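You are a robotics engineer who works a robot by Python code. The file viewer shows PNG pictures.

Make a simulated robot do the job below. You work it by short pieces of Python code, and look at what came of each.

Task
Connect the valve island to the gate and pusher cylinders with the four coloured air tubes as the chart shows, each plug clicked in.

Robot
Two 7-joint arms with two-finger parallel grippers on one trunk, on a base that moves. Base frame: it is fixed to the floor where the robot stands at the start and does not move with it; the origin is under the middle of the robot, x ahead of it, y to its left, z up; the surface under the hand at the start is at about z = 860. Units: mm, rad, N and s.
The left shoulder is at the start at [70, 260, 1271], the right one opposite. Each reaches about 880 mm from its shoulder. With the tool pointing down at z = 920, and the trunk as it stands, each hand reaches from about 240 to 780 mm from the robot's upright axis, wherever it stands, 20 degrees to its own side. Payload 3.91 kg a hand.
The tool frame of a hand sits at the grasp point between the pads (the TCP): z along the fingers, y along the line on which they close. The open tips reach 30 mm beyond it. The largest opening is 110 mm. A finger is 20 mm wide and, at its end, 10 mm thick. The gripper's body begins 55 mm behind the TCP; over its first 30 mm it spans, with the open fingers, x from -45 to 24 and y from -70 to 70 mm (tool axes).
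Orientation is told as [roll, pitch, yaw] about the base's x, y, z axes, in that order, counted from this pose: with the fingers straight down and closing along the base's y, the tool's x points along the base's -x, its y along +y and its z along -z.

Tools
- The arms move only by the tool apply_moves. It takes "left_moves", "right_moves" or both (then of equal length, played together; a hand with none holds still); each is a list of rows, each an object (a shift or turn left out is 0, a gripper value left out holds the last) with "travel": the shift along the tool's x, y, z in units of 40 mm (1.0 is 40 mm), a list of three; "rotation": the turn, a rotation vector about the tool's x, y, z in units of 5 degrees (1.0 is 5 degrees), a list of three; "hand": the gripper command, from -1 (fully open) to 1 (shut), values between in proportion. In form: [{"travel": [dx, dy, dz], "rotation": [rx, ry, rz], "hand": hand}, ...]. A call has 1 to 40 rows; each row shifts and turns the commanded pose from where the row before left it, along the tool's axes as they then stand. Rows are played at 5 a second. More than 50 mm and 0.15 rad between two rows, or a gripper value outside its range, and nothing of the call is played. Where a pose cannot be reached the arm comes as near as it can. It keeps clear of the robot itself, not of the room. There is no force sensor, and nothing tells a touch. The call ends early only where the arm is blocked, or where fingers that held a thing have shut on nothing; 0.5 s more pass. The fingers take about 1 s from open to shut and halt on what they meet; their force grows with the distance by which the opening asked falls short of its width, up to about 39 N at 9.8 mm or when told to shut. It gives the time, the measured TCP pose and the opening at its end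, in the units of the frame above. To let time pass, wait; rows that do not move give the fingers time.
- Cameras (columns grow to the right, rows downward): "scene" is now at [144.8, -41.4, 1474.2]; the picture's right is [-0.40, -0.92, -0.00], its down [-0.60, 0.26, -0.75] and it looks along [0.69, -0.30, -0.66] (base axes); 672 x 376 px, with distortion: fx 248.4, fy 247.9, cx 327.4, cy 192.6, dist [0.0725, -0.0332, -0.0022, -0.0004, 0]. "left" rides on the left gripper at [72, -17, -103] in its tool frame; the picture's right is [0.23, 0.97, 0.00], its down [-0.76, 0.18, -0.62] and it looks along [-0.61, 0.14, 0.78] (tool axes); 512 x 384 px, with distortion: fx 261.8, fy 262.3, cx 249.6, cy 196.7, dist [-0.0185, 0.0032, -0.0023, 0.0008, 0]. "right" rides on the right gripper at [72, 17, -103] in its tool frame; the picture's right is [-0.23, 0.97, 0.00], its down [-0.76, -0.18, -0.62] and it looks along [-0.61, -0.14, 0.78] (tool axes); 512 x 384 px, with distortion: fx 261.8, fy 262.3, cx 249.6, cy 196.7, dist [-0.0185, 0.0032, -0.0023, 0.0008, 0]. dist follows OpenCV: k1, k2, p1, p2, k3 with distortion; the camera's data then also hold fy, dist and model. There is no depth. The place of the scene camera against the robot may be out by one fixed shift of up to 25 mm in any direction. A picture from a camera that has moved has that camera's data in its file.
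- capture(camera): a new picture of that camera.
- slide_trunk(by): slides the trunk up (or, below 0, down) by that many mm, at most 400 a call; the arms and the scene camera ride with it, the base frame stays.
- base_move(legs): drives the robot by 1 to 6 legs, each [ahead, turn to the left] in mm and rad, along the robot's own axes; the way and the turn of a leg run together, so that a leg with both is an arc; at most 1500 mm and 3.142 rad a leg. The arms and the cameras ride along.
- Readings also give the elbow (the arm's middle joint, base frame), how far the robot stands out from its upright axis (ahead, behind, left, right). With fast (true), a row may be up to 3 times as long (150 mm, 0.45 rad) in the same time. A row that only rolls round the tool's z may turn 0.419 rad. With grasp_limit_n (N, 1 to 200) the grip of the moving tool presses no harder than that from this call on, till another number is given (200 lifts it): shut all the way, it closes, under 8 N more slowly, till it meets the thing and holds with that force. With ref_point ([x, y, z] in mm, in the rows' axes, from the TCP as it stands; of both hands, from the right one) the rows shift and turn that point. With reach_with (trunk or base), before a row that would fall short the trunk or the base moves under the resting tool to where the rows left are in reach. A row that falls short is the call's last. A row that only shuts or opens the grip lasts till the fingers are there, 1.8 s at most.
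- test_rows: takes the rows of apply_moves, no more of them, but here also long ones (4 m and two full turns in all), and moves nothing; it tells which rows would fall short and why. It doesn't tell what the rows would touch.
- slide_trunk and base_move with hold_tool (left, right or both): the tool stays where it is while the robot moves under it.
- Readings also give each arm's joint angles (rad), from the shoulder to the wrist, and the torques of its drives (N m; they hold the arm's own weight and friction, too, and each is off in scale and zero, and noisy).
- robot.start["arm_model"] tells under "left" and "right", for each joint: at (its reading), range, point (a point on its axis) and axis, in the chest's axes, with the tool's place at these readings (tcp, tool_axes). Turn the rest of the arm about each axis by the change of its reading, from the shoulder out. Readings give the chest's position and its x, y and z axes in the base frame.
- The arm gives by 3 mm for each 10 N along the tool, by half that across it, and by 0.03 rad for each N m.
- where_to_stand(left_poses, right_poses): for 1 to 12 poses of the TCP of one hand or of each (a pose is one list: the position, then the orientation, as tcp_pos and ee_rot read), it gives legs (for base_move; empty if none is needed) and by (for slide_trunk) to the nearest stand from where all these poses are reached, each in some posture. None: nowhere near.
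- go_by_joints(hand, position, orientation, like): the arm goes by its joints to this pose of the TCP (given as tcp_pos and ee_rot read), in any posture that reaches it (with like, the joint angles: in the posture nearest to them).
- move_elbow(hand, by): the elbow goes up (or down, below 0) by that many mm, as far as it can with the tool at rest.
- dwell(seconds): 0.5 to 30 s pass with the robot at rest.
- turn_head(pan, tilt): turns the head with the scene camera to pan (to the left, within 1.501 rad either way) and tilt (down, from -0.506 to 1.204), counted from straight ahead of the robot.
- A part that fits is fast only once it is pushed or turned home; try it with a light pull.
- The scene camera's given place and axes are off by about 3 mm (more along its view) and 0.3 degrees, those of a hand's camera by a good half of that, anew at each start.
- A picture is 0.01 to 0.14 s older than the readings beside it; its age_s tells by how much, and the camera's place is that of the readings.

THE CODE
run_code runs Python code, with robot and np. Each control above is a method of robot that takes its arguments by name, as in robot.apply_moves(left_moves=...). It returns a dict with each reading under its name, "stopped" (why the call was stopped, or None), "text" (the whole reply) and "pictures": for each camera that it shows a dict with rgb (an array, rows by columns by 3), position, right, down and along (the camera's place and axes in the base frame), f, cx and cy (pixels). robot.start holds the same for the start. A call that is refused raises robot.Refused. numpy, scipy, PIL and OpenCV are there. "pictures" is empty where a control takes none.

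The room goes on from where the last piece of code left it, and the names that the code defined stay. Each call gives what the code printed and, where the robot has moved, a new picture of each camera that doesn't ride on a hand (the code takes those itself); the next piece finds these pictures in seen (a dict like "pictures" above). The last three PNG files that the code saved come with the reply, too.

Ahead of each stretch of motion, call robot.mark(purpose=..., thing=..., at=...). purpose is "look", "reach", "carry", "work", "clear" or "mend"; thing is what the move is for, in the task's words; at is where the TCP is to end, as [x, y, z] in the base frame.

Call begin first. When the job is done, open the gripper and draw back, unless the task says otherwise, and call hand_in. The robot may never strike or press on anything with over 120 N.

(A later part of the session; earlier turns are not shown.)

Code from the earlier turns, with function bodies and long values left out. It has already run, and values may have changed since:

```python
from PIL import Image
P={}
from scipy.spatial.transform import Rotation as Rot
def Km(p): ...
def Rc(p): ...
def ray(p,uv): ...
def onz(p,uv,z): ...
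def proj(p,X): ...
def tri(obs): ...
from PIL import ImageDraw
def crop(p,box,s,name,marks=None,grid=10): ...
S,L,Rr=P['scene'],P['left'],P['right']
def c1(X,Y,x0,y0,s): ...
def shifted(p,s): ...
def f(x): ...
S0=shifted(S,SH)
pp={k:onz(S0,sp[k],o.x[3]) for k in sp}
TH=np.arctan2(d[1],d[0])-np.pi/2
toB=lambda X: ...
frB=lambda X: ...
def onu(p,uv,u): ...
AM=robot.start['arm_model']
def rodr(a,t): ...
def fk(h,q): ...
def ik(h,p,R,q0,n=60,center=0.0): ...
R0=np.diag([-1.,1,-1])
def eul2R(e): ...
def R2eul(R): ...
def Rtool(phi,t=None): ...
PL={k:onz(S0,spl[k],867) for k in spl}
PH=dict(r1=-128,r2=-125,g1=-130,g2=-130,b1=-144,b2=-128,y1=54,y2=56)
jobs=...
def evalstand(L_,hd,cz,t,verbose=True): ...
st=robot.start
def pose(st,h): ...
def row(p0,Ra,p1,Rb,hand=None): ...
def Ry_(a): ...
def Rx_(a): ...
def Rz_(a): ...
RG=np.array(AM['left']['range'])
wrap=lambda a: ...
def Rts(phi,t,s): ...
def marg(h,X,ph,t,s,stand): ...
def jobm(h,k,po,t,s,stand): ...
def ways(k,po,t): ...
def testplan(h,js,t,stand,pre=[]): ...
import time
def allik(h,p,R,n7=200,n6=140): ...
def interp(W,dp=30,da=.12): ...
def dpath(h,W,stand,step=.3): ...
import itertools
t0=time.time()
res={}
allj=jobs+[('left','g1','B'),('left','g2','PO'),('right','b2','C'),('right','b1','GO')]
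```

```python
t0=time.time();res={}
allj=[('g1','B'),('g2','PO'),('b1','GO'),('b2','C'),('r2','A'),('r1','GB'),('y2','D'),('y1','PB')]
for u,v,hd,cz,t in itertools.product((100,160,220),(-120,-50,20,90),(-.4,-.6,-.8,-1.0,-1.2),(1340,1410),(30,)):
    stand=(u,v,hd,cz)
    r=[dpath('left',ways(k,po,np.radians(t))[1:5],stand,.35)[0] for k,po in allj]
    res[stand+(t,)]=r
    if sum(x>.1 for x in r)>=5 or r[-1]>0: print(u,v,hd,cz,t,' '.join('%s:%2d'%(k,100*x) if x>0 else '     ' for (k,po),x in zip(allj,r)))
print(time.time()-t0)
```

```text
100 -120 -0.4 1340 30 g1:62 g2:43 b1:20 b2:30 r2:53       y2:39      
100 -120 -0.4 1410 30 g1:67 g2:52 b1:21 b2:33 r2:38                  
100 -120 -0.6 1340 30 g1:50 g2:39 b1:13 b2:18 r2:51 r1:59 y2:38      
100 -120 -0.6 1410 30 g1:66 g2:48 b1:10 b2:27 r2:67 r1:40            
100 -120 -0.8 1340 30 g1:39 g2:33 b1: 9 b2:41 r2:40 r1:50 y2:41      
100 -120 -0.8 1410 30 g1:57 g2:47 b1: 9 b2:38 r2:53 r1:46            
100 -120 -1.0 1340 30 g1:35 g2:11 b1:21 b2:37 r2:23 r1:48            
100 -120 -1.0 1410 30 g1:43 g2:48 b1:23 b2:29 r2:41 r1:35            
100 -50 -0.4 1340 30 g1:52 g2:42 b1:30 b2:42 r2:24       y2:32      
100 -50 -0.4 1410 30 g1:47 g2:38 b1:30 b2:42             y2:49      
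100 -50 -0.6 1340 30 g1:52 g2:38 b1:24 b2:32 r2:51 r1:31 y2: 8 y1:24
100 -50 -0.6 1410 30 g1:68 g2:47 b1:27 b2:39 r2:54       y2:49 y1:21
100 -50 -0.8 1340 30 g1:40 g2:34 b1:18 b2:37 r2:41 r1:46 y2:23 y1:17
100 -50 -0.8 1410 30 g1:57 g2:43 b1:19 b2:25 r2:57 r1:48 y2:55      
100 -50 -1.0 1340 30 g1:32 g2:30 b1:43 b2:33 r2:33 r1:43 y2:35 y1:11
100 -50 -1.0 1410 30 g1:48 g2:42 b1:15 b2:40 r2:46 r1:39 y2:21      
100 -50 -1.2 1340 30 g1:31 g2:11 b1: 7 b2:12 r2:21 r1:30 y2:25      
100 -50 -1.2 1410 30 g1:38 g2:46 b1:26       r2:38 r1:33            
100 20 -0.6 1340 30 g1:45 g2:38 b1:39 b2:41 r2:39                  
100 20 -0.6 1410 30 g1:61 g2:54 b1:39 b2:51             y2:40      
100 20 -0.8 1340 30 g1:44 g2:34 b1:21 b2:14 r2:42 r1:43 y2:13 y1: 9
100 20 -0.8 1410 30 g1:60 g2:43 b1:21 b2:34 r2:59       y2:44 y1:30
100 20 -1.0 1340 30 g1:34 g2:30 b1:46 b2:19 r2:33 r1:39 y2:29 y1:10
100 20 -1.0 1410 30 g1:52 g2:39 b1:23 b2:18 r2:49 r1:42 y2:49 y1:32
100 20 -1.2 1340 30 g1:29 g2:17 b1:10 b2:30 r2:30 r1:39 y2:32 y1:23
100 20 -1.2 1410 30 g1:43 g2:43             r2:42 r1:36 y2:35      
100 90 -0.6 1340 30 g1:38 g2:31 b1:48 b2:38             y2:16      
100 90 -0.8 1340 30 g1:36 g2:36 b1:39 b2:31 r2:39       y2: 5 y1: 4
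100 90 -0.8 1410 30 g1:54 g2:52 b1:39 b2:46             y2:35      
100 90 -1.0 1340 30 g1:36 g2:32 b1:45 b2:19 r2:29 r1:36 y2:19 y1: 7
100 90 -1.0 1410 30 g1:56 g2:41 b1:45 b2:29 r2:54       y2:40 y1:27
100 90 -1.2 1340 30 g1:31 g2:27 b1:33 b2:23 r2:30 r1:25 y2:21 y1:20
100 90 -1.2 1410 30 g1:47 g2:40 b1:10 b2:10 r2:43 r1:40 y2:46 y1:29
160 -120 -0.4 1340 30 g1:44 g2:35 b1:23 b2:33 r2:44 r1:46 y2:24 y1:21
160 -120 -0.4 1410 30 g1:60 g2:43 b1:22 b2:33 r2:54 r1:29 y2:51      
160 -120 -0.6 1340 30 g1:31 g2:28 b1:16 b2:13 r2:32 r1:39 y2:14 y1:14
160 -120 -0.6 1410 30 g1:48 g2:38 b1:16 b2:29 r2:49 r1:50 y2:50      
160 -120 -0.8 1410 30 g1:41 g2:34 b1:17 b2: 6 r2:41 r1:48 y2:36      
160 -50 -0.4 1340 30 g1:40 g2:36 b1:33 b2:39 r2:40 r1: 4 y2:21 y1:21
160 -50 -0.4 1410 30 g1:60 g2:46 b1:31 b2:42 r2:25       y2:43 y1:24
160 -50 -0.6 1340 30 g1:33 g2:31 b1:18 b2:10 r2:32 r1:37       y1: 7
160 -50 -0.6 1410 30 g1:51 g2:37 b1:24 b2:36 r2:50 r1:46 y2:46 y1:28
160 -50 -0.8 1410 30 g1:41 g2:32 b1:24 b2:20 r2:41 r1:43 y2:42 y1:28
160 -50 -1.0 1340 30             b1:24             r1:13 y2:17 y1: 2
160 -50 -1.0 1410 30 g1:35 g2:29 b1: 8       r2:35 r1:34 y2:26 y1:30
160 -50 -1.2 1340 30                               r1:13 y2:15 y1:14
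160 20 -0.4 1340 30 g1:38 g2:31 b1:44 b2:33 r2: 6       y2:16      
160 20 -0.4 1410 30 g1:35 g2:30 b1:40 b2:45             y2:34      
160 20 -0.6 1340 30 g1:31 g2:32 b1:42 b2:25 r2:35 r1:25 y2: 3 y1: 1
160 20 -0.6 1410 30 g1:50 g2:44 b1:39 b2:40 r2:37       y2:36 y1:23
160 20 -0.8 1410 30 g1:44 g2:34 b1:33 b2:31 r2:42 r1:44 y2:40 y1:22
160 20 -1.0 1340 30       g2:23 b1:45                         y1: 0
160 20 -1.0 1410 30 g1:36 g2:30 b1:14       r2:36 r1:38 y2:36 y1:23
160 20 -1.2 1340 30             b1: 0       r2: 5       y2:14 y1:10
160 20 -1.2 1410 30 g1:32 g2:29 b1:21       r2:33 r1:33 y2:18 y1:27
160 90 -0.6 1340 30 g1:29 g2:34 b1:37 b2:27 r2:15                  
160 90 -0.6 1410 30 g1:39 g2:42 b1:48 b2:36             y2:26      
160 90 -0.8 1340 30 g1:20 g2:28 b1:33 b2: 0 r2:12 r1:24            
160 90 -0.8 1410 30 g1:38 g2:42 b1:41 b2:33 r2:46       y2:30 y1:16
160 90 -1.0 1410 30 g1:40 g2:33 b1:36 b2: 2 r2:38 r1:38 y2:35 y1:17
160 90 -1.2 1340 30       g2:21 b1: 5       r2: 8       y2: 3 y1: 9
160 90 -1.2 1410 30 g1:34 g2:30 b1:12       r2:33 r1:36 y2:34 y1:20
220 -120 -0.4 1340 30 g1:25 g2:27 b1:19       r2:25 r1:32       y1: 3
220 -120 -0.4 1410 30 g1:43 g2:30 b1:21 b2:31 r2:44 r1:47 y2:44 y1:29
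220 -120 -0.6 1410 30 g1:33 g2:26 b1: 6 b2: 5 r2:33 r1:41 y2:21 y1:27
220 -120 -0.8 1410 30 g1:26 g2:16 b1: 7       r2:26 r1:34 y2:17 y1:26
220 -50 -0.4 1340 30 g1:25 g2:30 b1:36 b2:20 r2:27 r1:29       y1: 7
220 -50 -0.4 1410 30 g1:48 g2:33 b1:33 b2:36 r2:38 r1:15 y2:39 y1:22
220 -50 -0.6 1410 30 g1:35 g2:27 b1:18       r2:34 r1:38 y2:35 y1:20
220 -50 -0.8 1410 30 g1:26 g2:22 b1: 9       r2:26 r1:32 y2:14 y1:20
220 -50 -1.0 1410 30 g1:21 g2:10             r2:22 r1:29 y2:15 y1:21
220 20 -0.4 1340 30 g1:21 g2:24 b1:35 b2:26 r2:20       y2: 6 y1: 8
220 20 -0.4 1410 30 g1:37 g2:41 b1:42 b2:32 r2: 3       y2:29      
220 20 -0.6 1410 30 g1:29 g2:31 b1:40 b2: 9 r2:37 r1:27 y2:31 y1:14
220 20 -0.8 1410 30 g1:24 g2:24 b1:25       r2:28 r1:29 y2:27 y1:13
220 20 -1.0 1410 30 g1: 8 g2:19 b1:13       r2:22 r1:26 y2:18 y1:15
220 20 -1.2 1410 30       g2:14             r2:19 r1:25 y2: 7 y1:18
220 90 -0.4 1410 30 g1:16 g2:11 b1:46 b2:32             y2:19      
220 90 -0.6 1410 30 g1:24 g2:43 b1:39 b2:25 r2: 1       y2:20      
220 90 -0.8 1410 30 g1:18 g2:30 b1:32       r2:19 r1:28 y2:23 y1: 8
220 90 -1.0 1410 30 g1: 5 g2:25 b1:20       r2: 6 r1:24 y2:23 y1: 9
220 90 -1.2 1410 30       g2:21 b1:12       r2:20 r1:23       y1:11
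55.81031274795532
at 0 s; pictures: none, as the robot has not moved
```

```python
TILT=np.radians(30)
stand=(155,-24,-.7,1410)
poses=[]
for k,po in allj:
    W=ways(k,po,TILT);m,qs,es=dpath('left',W[1:5],stand,.35)
    print(k,round(m,2),qs[0],qs[-1],es[0],es[-1])
    print('    ',testplan('left',[(k,po)],TILT,stand)[:200])
    if k in('r1','y1','b1','y2','g2'):poses+=[[*W[1][0],*R2eul(W[1][1])],[*W[4][0],*R2eul(W[4][1])]]
print(robot.where_to_stand(left_poses=[list(map(float,p)) for p in poses])['text'])
b=np.r_[frB([stand[0],stand[1],0])[:2],stand[3]-1271];Rb=Rz_(TH+stand[2])
print(robot.where_to_stand(left_poses=[list(map(float,[*(Rb.T@(np.array(p[:3])-b)),*R2eul(Rb.T@eul2R(p[3:]))])) for p in poses])['text'])
print(onz(S0,(610,275),50),b)
crop(P['left'],(150,150,290,250),10,'l.png')
crop(P['right'],(390,120,512,210),10,'r.png')
```

```text
g1 0.48 [ 1.04  0.59 -1.72  1.33 -0.57 -0.04 -2.14] [ 0.04  0.67  0.1   1.61 -0.87 -1.12 -1.55] [ 352.89  446.7  -170.51] [ 111.96  498.61 -292.19]
     every row is in reach
g2 0.36 [ 0.95  0.65 -1.64  1.52 -0.58 -0.21 -2.13] [ 0.93  0.53 -1.18  1.14 -0.99 -0.95 -0.68] [ 329.76  463.57 -187.24] [ 350.49  426.98 -193.37]
     every row is in reach
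b1 0.21 [ 0.88  1.25 -1.82  1.51 -0.46  0.33 -2.75] [ 0.05  0.43  1.32  1.31 -0.96 -1.13 -2.79] [178.23 610.06 -99.17] [  94.1   446.77 -329.54]
     every row is in reach
b2 0.36 [ 0.37  1.39 -1.4   1.6  -0.29  0.27 -2.61] [ 0.28  0.82 -0.38  1.57 -0.92 -1.06 -1.13] [110.06 627.13 -87.96] [ 171.92  529.96 -246.57]
     every row is in reach
r2 0.47 [ 1.04  0.34 -1.6   0.98 -0.65 -0.01 -2.15] [-0.03  0.46  0.51  1.62 -0.81 -1.18 -2.04] [ 385.51  358.75 -186.03] [  86.81  440.51 -333.46]
     every row is in reach
r1 0.51 [ 1.16  0.17 -2.01  0.57 -0.47  0.43 -2.01] [-0.21  0.59  0.77  1.48 -0.95 -0.9  -2.07] [ 410.05  296.27 -164.09] [  28.25  489.88 -299.2 ]
     every row is in reach
y2 0.45 [-0.31  0.55  1.09  1.1  -0.2  -1.17 -1.88] [ 0.18  0.31  0.03  1.58  0.08 -1.35 -2.55] [ -10.61  482.67 -296.71] [ 164.55  377.17 -348.33]
     left hand would fall short: row 1, 2, 3, 4, 5, 6 (row 1: joint 3, 7 at its end (1 is at the shoulder); short by 860.0 mm and 1.047 rad; another posture of the arm reaches the last pose; with reach_wit
y1 0.27 [-0.24  0.68  0.94  0.93 -0.27 -1.11 -1.76] [ 0.64  0.02 -0.35  0.93  0.59 -1.18 -2.73] [  20.51  517.99 -274.06] [ 320.41  257.56 -284.93]
     left hand would fall short: row 1, 2, 3, 4, 5, 6 (row 1: joint 3, 7 at its end (1 is at the shoulder); short by 871.0 mm and 1.082 rad; another posture of the arm reaches the last pose; with reach_wit
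legs: [[0.0, -0.785], [424.3, 0.0], [0.0, 0.524]]
by: 0.0
legs: [[75.0, 0.0]]
by: -200.0
[  232.58 -1951.12    50.  ] [132.95 -83.21 139.  ]
at 0 s; pictures: scene, l.png, r.png
```

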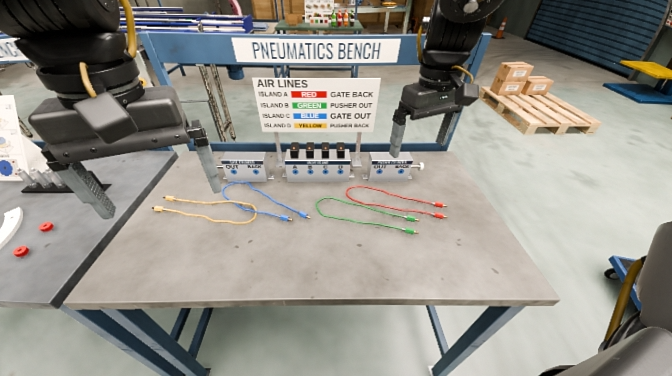

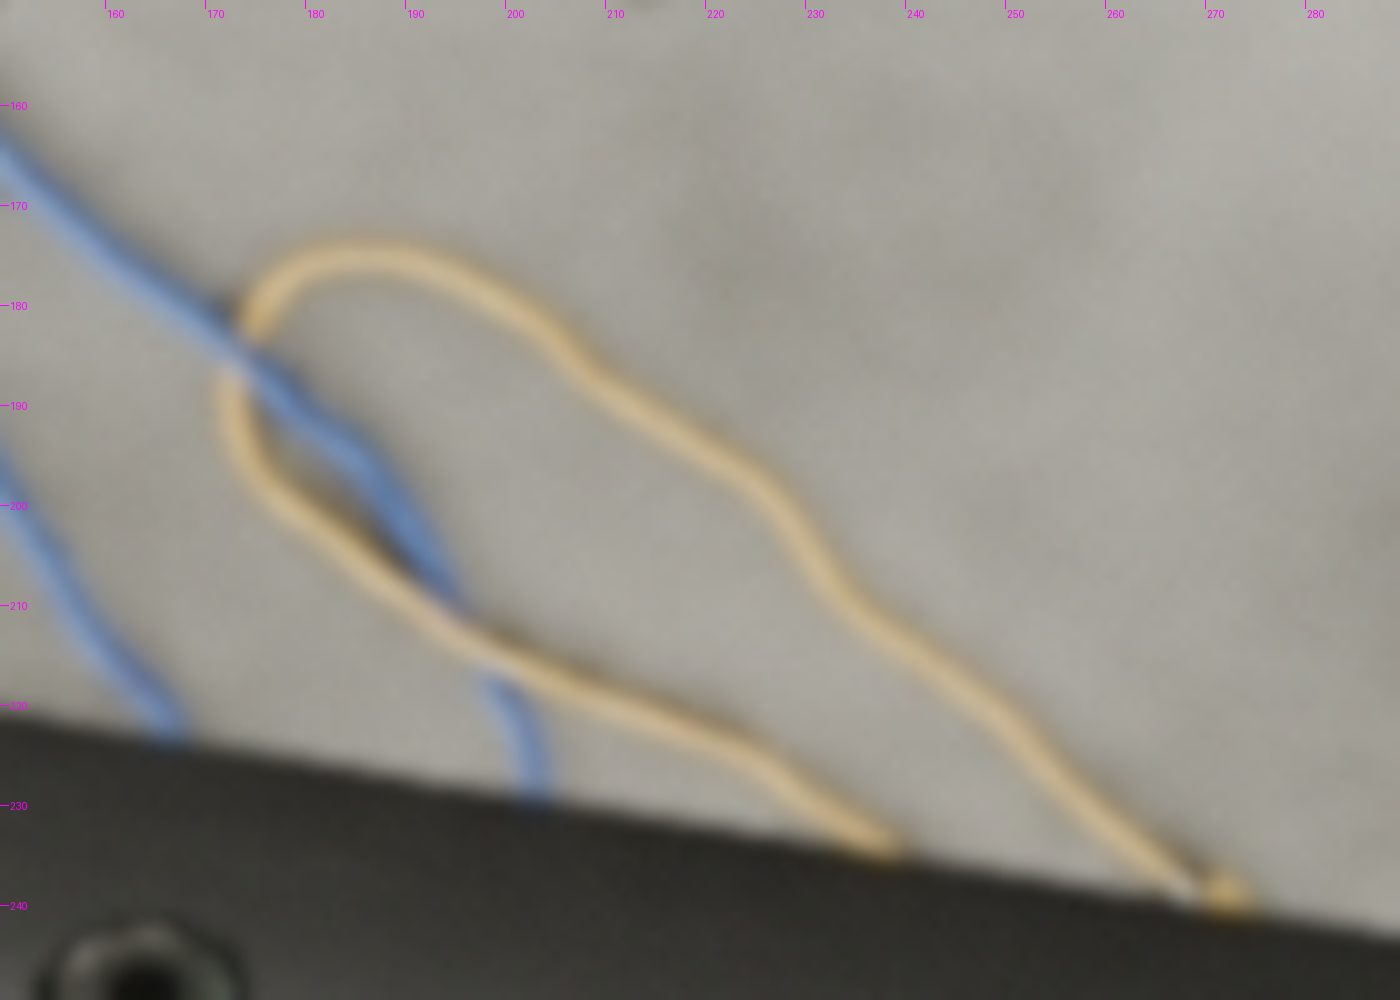

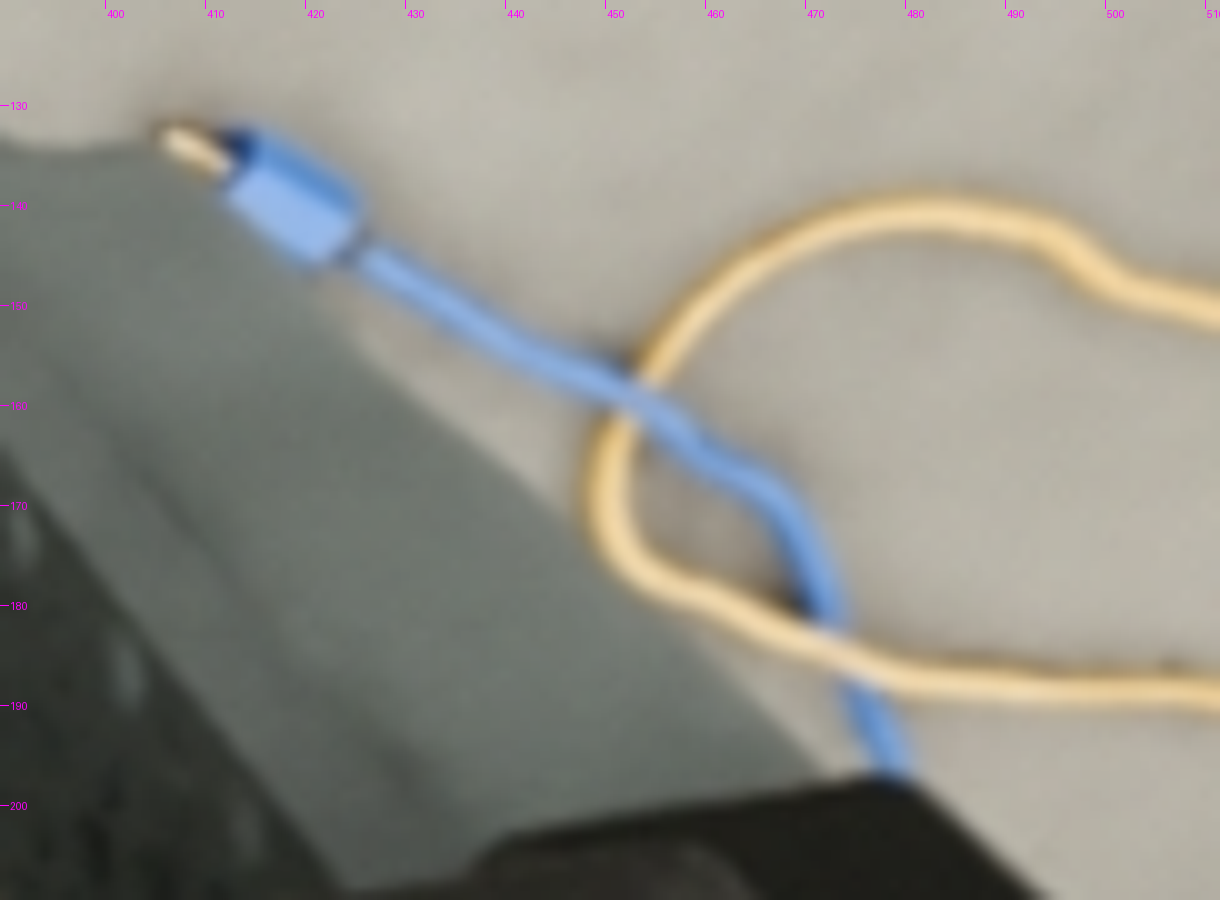

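```python
robot.mark(purpose="look",thing="free room at the right of the bench",at=list(st['left_tcp_pos']))
r=robot.turn_head(pan=-1.3,tilt=0.85);print(r['stopped'])
```

```text
None
at 2 s; pictures: scene
```

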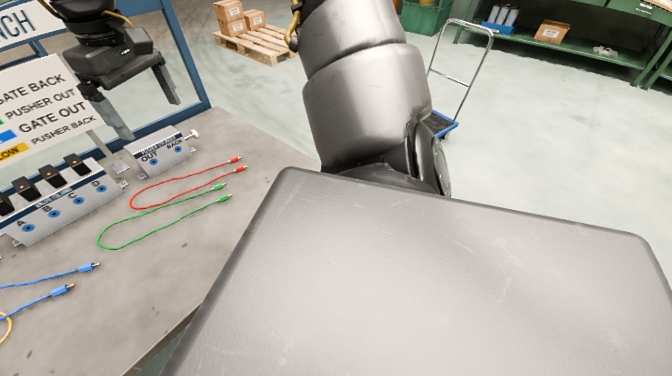

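```python
S1=seen['scene']
robot.mark(purpose="reach",thing="blue air tube plug",at=[396.,-458.,1407.])
r=robot.slide_trunk(by=139);print(r['stopped'])
r=robot.base_move(legs=[[165,-1.105]]);print(r['stopped'])
st=robot.turn_head(pan=0.6,tilt=0.8);print(st['text'])
def cap(c='left'): return robot.capture(camera=c)['pictures'][c]
def show(p,name,s=2,marks=None): crop(p,(0,0,p['rgb'].shape[1],p['rgb'].shape[0]),s,name,marks,grid=50)
L1=cap();show(L1,'l.png',marks=proj(L1,np.array(list(PL.values())+list(pp.values()))))
```

```text
None
None
time: 10.0
left_tcp_pos: [394.8, -460.4, 1406.2]
left_ee_rot: [0.0, 0.001, -1.115]
left_grip_width: 109.6
left_joint angles: [2.545, 0.11, -2.105, 1.798, -0.941, 0.853, -3.011]
left_joint torques: [16.1, 3.25, 5.15, -4.44, 0.03, 0.11, -0.05]
left_elbow: [514.2, -227.0, 1713.6]
right_tcp_pos: [3.6, -702.5, 1350.1]
right_ee_rot: [0.0, 0.0, -1.113]
right_grip_width: 110.1
right_joint angles: [-0.559, 2.52, 0.524, 1.792, -1.094, 0.675, 2.48]
right_joint torques: [17.72, 5.95, 5.44, -5.46, 0.02, 0.02, 0.11]
right_elbow: [-169.5, -525.9, 1664.2]
trunk travel left (down, up): [-920.0, 20.0]
robot x, y, heading: [136.0, -85.1, -1.113]
stands out: [551.0, 284.0, 346.0, 551.0]
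chest position: [134.8, -84.8, 1409.8]
chest axes: [[0.4415, -0.8973, -0.0002], [0.8973, 0.4415, 0.0001], [0.0, -0.0002, 1.0]]
head pan, tilt: [0.599, 0.798]
at 10 s; pictures: scene, l.png
```

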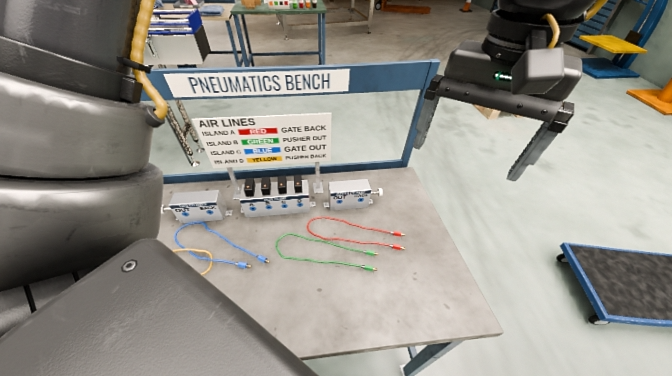

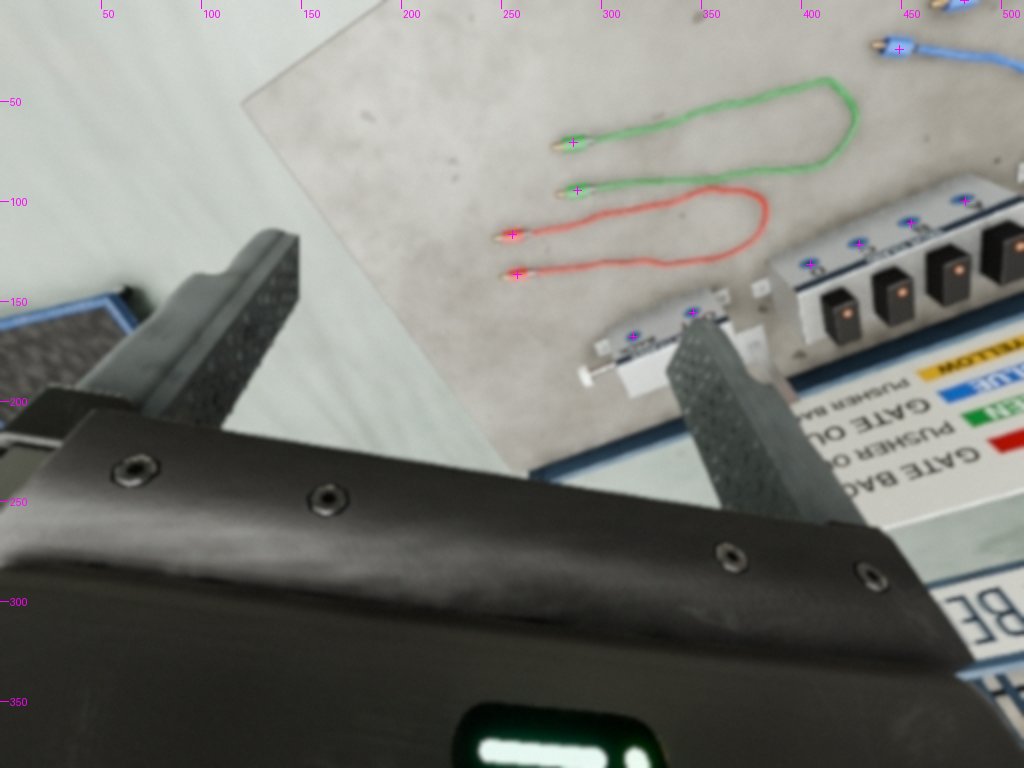

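```python
from scipy.interpolate import PchipInterpolator
UP=np.array([0,0,1.]);U=frB([1,0,0]);V=frB([0,1,0])
CMD=list(pose(st,'left'))
hcmd=lambda w:float(np.clip(1-2*w/110,-1,1))
def smooth(W,vmax=40,amax=.12,blend=40,ease=True):
    # dense polyline with rounded corners, resampled with ease in/out
    D=interp(W,2,.006)
    Pp=np.array([d[0] for d in D]);Qq=Rot.from_matrix([d[1] for d in D]).as_quat()
    for i in range(1,len(Qq)):
        if Qq[i]@Qq[i-1]<0:Qq[i]*=-1
    X=np.c_[Pp,Qq];n=len(X);k=int(blend/2)
    if len(W)>2 and k>0:
        X=np.array([X[i-min(k,i,n-1-i):i+min(k,i,n-1-i)+1].mean(0) for i in range(n)])
    Rs=Rot.from_quat(X[:,3:])
    c=np.maximum(np.linalg.norm(np.diff(X[:,:3],axis=0),axis=1)/vmax,(Rs[:-1].inv()*Rs[1:]).magnitude()/amax)
    s=np.r_[0,np.cumsum(c)]
    N=max(1,int(np.ceil(s[-1]-1e-6)))
    while True:
        w=np.array([min(1,(min(i,N-1-i)+1)/3) if ease else 1 for i in range(N)])
        if w.sum()>=s[-1]-1e-6:break
        N+=1
    t=np.cumsum(w)/w.sum()*s[-1]
    Y=np.array([np.interp(t,s,X[:,j]) for j in range(7)]).T
    return [(y[:3],Rot.from_quat(y[3:]).as_matrix()) for y in Y]
def mkrows(W,width=None,**kw):
    p,R=CMD;rows=[]
    for p1,R1 in smooth([tuple(CMD)]+list(W),**kw):
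        rows.append(row(p,R,p1,R1,None if width is None else hcmd(width)));p,R=p1,R1
    return rows
def tst(W):
    p,R=CMD;rows=[]
    for p1,R1 in W: rows.append(row(p,R,p1,R1));p,R=p1,R1
    return robot.test_rows(left_moves=rows)['text']
def rep(r):
    p,R=pose(r,'left')
    print('t',r['time'],'stop',r['stopped'],'| tcpB',toB(p),'errB',toB(p-CMD[0]),'rot err deg B',toB(np.degrees(Rot.from_matrix(R@CMD[1].T).as_rotvec())),'w',r['left_grip_width'])
    print('   q',np.array(r['left_joint angles']),'tau',np.array(r['left_joint torques']),'chest z',r['chest position'][2])
def go(W,width=None,limit=None,**kw):
    global st
    rows=mkrows(W,width,**kw)
    t=robot.test_rows(left_moves=rows[:40])['text']
    if 'every row' not in t: raise Exception(t)
    for i in range(0,len(rows),40):
        st=robot.apply_moves(left_moves=rows[i:i+40],**({} if limit is None else dict(grasp_limit_n=limit)))
        if st['stopped']:
            print(st['text']);CMD[:]=pose(st,'left');raise Exception('stopped')
    CMD[:]=W[-1];print(len(rows),'rows',end=' ');rep(st);return st
seq=[('b1','GO'),('g1','B'),('g2','PO'),('r2','A'),('r1','GB'),('y1','PB'),('b2','C'),('y2','D')]
print(tst(ways('b1','GO',TILT)+ways('g1','B',TILT)))
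print(tst(ways('r1','GB',TILT)[3:]+ways('y1','PB',TILT)))
```

```text
every row is in reach
left hand would fall short: row 1, 2, 3, 4, 5, 6, 7, 8, 9 (row 1: joint 3, 7 at its end (1 is at the shoulder); short by 697.0 mm and 2.269 rad; another posture of the arm reaches the last pose; with reach_with the robot looks for a place from which the rows are in reach)
at 10 s; pictures: scene
```

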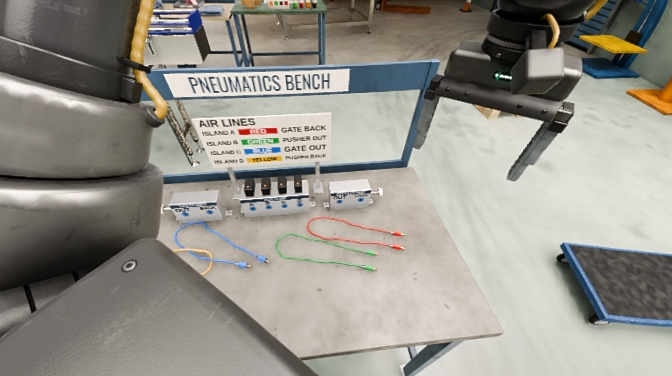

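```python
print(tst([ways('b1','GO',TILT)[0]]+ways('r1','GB',TILT)[3:]+ways('y1','PB',TILT)))
W=ways('b1','GO',TILT)
robot.mark(purpose="reach",thing="blue air tube plug",at=list(map(float,W[1][0])))
go([(W[1][0]+UP*70,W[1][1])],width=44,vmax=48,amax=.14)
La=cap();show(La,'l.png',marks=proj(La,np.array([PL['b1'],PL['b2']])))
print({k:v for k,v in La.items() if k!='rgb'})
```

```text
every row is in reach
15 rows t 13.5 stop None | tcpB [720.76 116.12 954.2 ] errB [-2.7  -0.42 -0.12] rot err deg B [ 0.03 -0.13 -0.08] w 43.7
   q [ 1.34  1.38 -2.21  1.73 -0.48  0.3  -2.66] tau [ 9.88  3.83  6.53  1.83  0.43  0.41 -0.08] chest z 1411.0
{'position': array([ 709.9, -197.9, 1080.3]), 'right': array([-0.73,  0.67,  0.11]), 'down': array([0.68, 0.71, 0.16]), 'along': array([ 0.03,  0.19, -0.98]), 'f': 261.8, 'cx': 249.6, 'cy': 196.7, 'fy': 262.3, 'dist': array([-0.02,  0.  , -0.  ,  0.  ,  0.  ]), 'model': 'radial', 'age_s': 0.042}
at 13 s; pictures: scene, l.png
```

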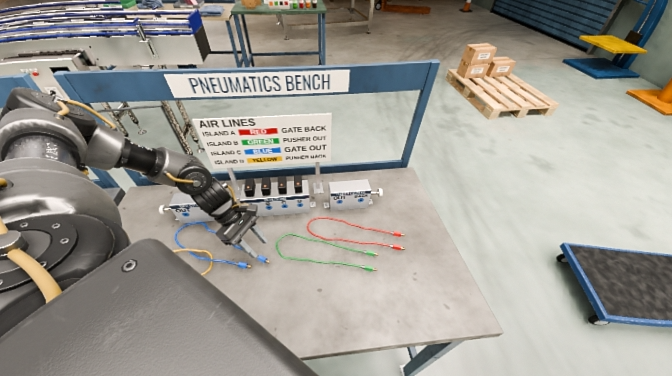

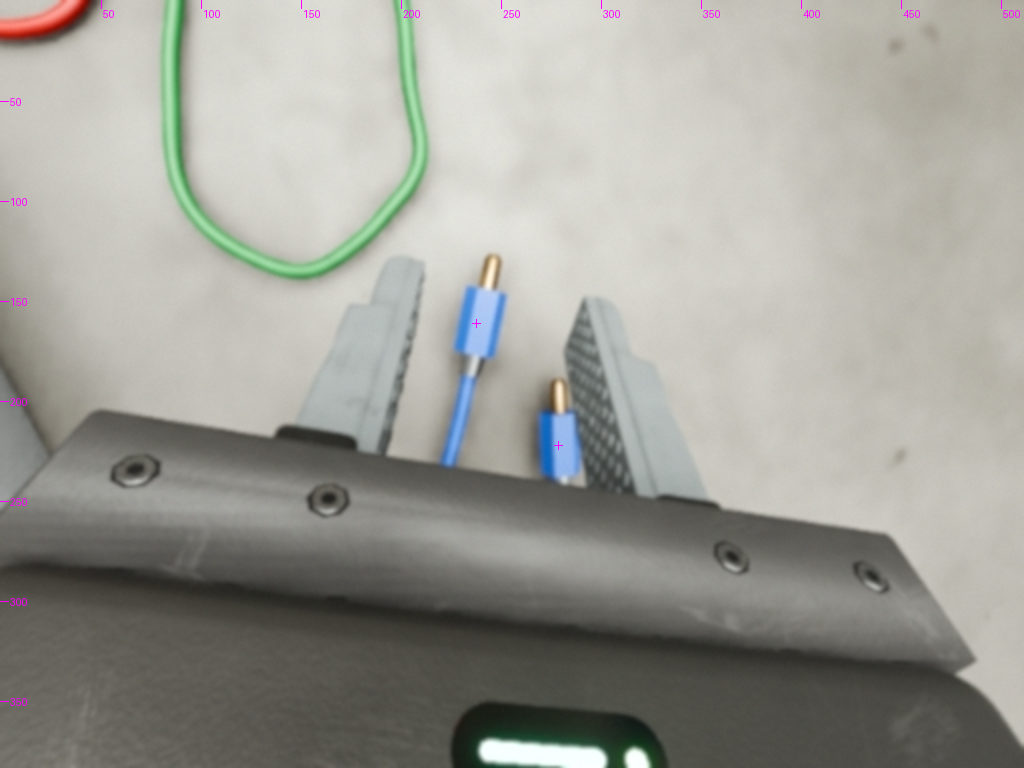

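```python
from scipy import ndimage as ndi
def sample(p,X):
    sh=X.shape[:-1];uv=proj(p,X.reshape(-1,3))
    return np.stack([ndi.map_coordinates(p['rgb'][...,c].astype(float),[uv[:,1],uv[:,0]],order=3,mode='nearest') for c in range(3)],-1).reshape(*sh,3)
def ortho(p,c,ex,ey,hx,hy,s=8):
    xs=np.arange(-hx*s,hx*s+1)/s;ys=-np.arange(-hy*s,hy*s+1)/s
    return sample(p,c+xs[None,:,None]*ex+ys[:,None,None]*ey),xs,ys
def orthoim(p,c,ex,ey,hx,hy,s=8,g=5):
    A,xs,ys=ortho(p,c,ex,ey,hx,hy,s);im=Image.fromarray(np.clip(A,0,255).astype('uint8'));d=ImageDraw.Draw(im)
    for x in range(-hx//g*g,hx+1,g):
        d.text(((x+hx)*s-6,2),str(x),fill=(200,0,200))
        for y in range(-hy//g*g,hy+1,g):
            X,Y=(x+hx)*s,(hy-y)*s;k=4 if x==0 or y==0 else 1;d.line([X-k,Y,X+k,Y],fill=(255,0,255));d.line([X,Y-k,X,Y+k],fill=(255,0,255))
    for y in range(-hy//g*g,hy+1,g): d.text((4,(hy-y)*s-5),str(y),fill=(200,0,200))
    return im
def hcat(ims,name):
    o=Image.new('RGB',(sum(i.width+4 for i in ims),max(i.height for i in ims)));x=0
    for i in ims:o.paste(i,(x,0));x+=i.width+4
    o.save(name)
def dirv(a): return np.array([np.cos(a),np.sin(a),0])
def chroma(A,col):
    A=A.astype(float);r,g,b=A[...,0],A[...,1],A[...,2]
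    return dict(b=b-r,g=g-(r+b)/2,r=r-g,y=r-b)[col]
def cent(p,X,col,rad):
    u,v=proj(p,X)[0];C=chroma(p['rgb'],col);yy,xx=np.mgrid[:C.shape[0],:C.shape[1]]
    rp_=rad*p['f']/((X-p['position'])@Rc(p)[:,2])
    for i in range(5):
        m=np.hypot(xx-u,yy-v)<rp_;mx=np.percentile(C[m],97);lo=np.percentile(C[m],15)
        w=np.clip((C-lo)/(mx-lo)-.3,0,.3)*m;u=(w*xx).sum()/w.sum();v=(w*yy).sum()/w.sum()
    return np.array([u,v])
for k,views in dict(b1=[La,L1],b2=[La,Rr],g1=[L1,Rr],g2=[L1,Rr],r1=[L1,Rr],r2=[L1,Rr]).items():
    X,e=tri([(p,cent(p,PL[k],k[0],17)) for p in views]);print(k,toB(X),e)
ims=[]
for k in ('b1','b2'):
    d=dirv(np.radians(PH[k]));ims.append(orthoim(La,PL[k],np.cross(d,UP),d,25,40,12))
hcat(ims,'o.png')
```

```text
b1 [716.91 108.74 865.39] [0.20049004765641476, 0.2004900476562996]
b2 [701.37 169.97 869.12] [2.8212193777284535, 2.8212193777284114]
g1 [ 699.47 -243.5   864.25] [0.30034334657723505, 0.30034334657712713]
g2 [ 647.23 -226.24  868.42] [0.6532464434537398, 0.6532464434537979]
r1 [ 759.4  -352.2   875.32] [0.12590045600895314, 0.1259004560088963]
r2 [ 709.77 -335.5   873.43] [0.5625345377313992, 0.5625345377315276]
at 13 s; pictures: o.png
```

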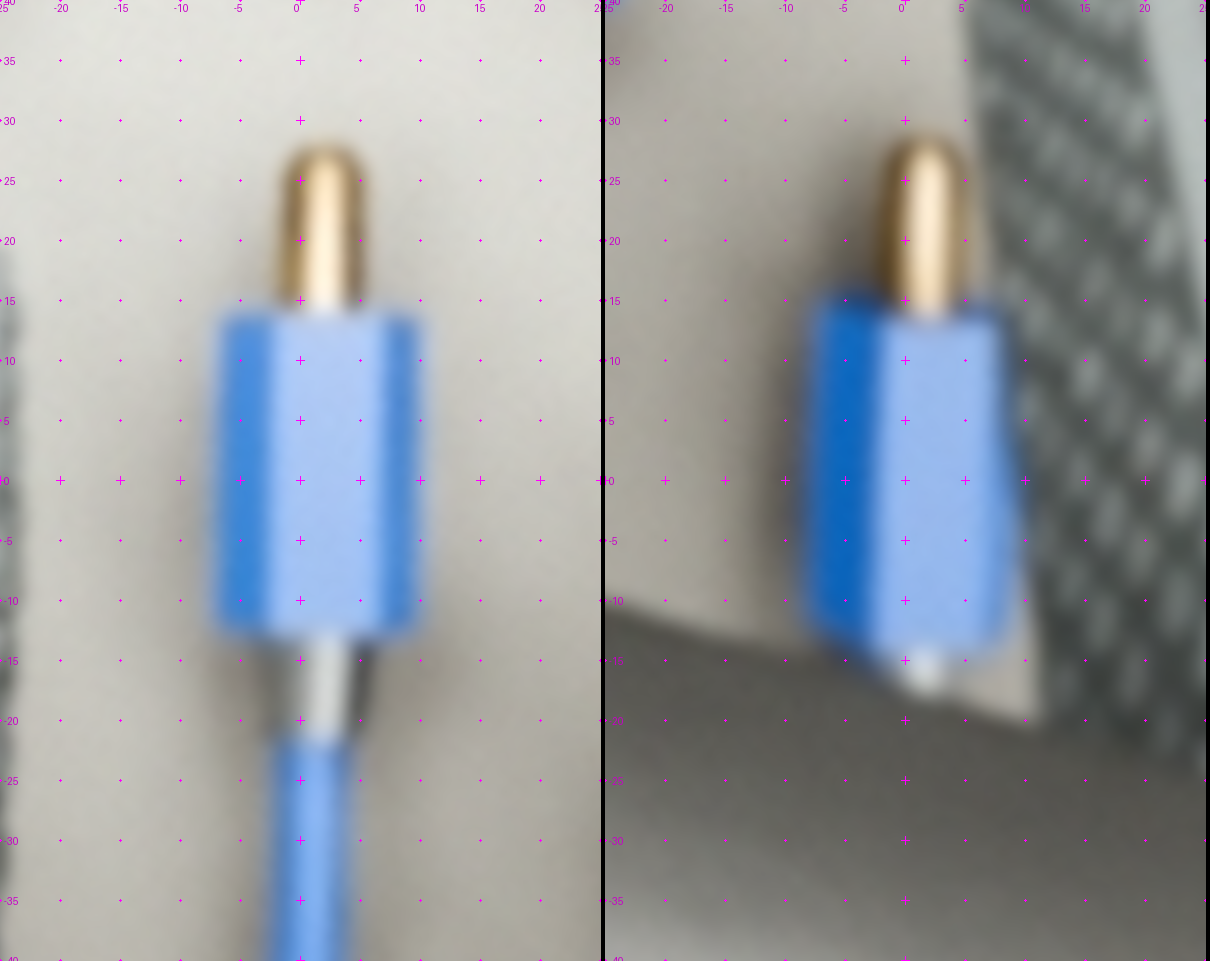

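```python
def toolcam(p):
    q=dict(p);q.update(position=np.array([72.,-17,-103]),right=np.array([.2272,.9738,0.001]),down=np.array([-.7626,.1772,-.6222]),along=np.array([-.6056,.1425,.7828]));return q
pm,Rm=pose(st,'left');print(Rm.T@(La['position']-pm));print(np.array2string(Rm.T@Rc(La),precision=4))
def tipmarks(p,w): return proj(toolcam(p),np.array([[x,s*(w/2+t),z] for x in(-10,10) for s in(-1,1) for t,z in ((0,30),(0,10),(0,-10),(10,30))]))
crop(La,(170,115,340,215),9,'a.png',tipmarks(La,43.7))
crop(L,(110,100,390,215),6,'b.png',tipmarks(L,109.6))
for uv in [(447,22.5),(465,16),(450,228.5)]:
    X=onz(La,uv,859);print(X,proj(L,X),proj(Rr,X))
```

```text
[  71.87  -17.63 -104.1 ]
[[ 0.226  -0.7637 -0.6047]
 [ 0.9741  0.1758  0.1421]
 [-0.0022 -0.6211  0.7837]]
[ 491.41 -147.27  859.  ] [[121.07  37.88]] [[418.22   0.79]]
[ 475.19 -140.56  859.  ] [[124.65  27.91]] [[425.25 -14.88]]
[595.23   4.88 859.  ] [[202.99 115.88]] [[509.47  54.45]]
at 13 s; pictures: a.png, b.png
```

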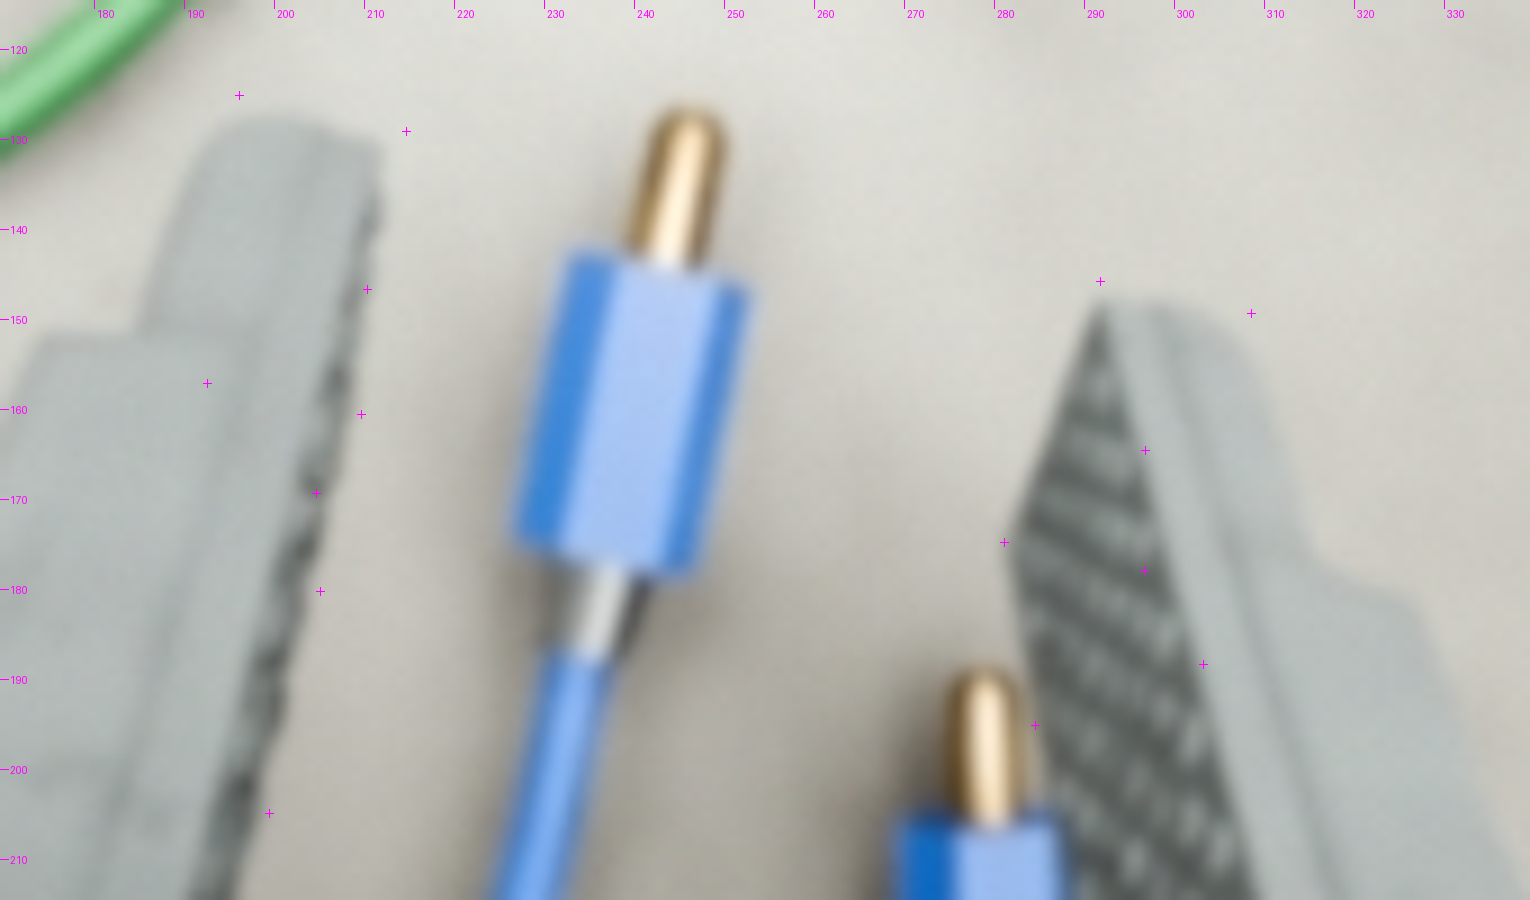

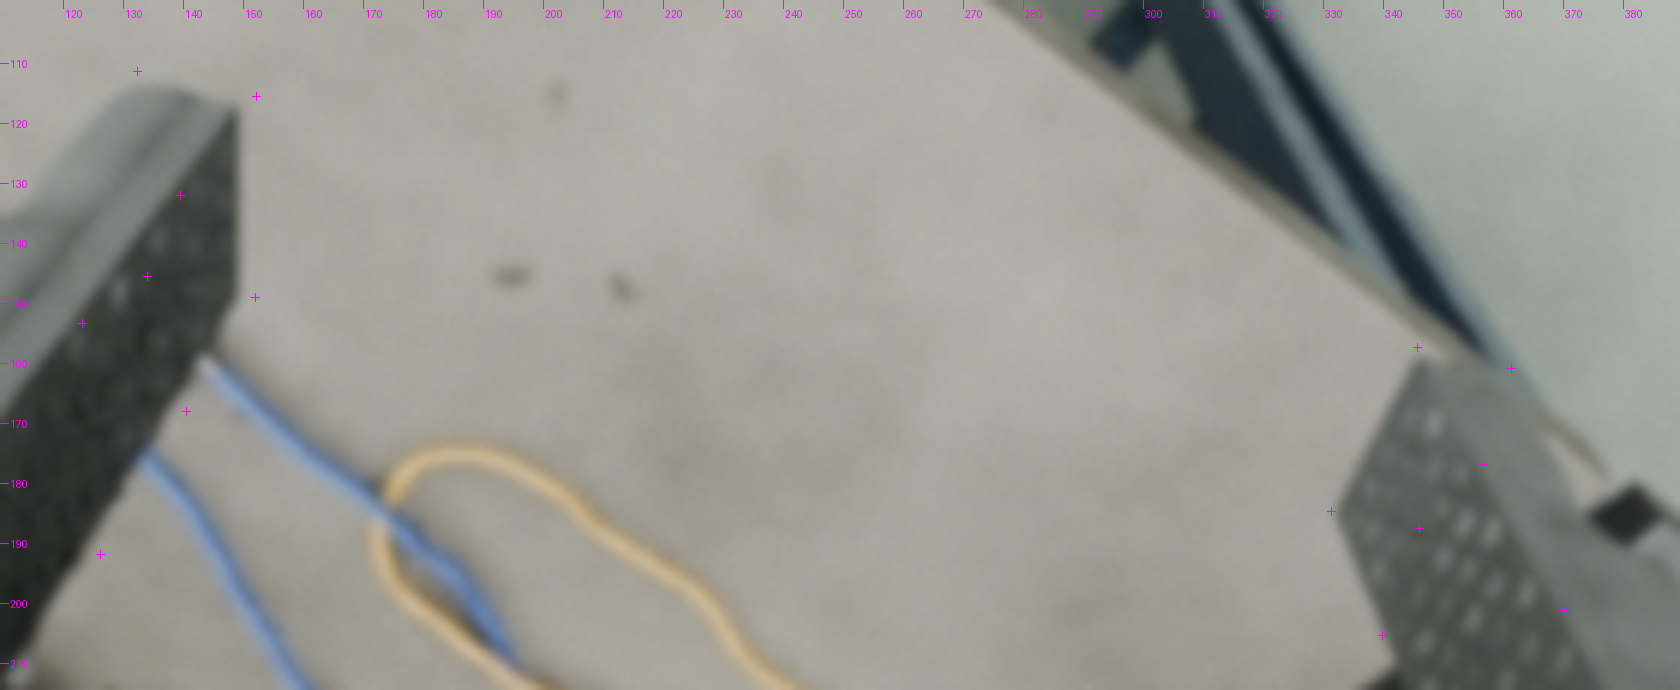

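```python
ZT=859.;ZP=ZT+7.3
def plugfit(p,X,a,col,z=None):
    # centre and heading of a lying plug from its colour in a rectified top view
    X=np.array(X,float);X[2]=(ZP if z is None else z)
    for it in range(4):
        d=dirv(a);e=np.cross(d,UP);A,xs,ys=ortho(p,X,e,d,16,20,4);C=chroma(A,col)
        lo=np.percentile(C,10);hi=np.percentile(C[np.abs(ys)<8][:,np.abs(xs)<5],30)
        M=C>(lo+hi)/2;lab,n=ndi.label(ndi.binary_opening(M,np.ones((5,37))));M=lab==lab[len(ys)//2,len(xs)//2]
        yy,xx=np.nonzero(M);cy=ys[yy].mean()
        rows_=[i for i in range(len(ys)) if abs(ys[i]-cy)<9 and M[i].any()]
        mid=[xs[M[i]].mean() for i in rows_];k,b=np.polyfit(ys[rows_]-cy,mid,1)
        wd=np.mean([M[i].sum()/4 for i in rows_]);ln=M.sum()/16/wd
        X=X+e*b+d*cy;a=a-np.arctan(k)
    return X,a,wd,ln
LOG=[]
def look(name=None):
    p=cap();LOG.append((tuple(CMD),pose(st,'left'),p,st))
    print('   cam in cmd tool',CMD[1].T@(p['position']-CMD[0]),'rot',np.degrees(Rot.from_matrix(CMD[1].T@Rc(p)@Rc(toolcam(p)).T).as_rotvec()))
    if name: show(p,name)
    return p
CAMT=np.array([72.2,-17.3,-103.])
def sync(p):
    R=Rc(p)@Rc(toolcam(p)).T;CMD[:]=[p['position']-R@CAMT,R]
def grasp_pose(X,a): return (np.r_[(X-dirv(a)*14)[:2],ZT+32],Rtool(a))
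X,a,wd,ln=plugfit(La,PL['b1'],np.radians(PH['b1']),'b');print(toB(X),np.degrees(a),wd,ln)
sync(La);rep(st)
G=grasp_pose(X,a)
robot.mark(purpose="reach",thing="blue air tube plug",at=list(map(float,G[0])))
go([G],width=36,vmax=30)
Lb=look()
X2,a2,wd2,ln2=plugfit(Lb,X,a,'b');print(toB(X2),np.degrees(a2),wd2,ln2)
h1=La['position'][2]-ZP;h2=Lb['position'][2]-ZP
for s1,s2 in((wd,wd2),(ln,ln2)): print('z by scale',ZP+(s2-s1)/(s2/h2-s1/h1))
crop(Lb,(170,90,340,230),7,'a.png')
d=dirv(a2);hcat([orthoim(p,X2,np.cross(d,UP),d,25,40,12) for p in(La,Lb)],'o.png')
```

```text
[716.99 108.65 866.3 ] -144.4333203044746 18.447916666666668 26.46301524562394
t 13.5 stop None | tcpB [720.76 116.12 954.2 ] errB [-0.55 -0.42 -0.78] rot err deg B [ 0.06 -0.09  0.11] w 43.7
   q [ 1.34  1.38 -2.21  1.73 -0.48  0.3  -2.66] tau [ 9.88  3.83  6.53  1.83  0.43  0.41 -0.08] chest z 1411.0
5 rows t 15.0 stop None | tcpB [724.33 120.48 890.2 ] errB [ 0.09 -0.15 -0.8 ] rot err deg B [-0.19 -0.06  0.39] w 35.4
   q [ 1.14  1.24 -2.22  1.55 -0.28  0.36 -2.66] tau [10.16  7.43  5.    1.54  0.36  0.49 -0.11] chest z 1411.0
   cam in cmd tool [  72.76  -17.51 -103.25] rot [ 0.12  0.05 -0.18]
[716.2  107.47 866.3 ] -145.52629874707452 18.506944444444443 27.29718574108818
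z by scale 867.905564002598
z by scale 880.7525942622458
at 15 s; pictures: scene, a.png, o.png
```

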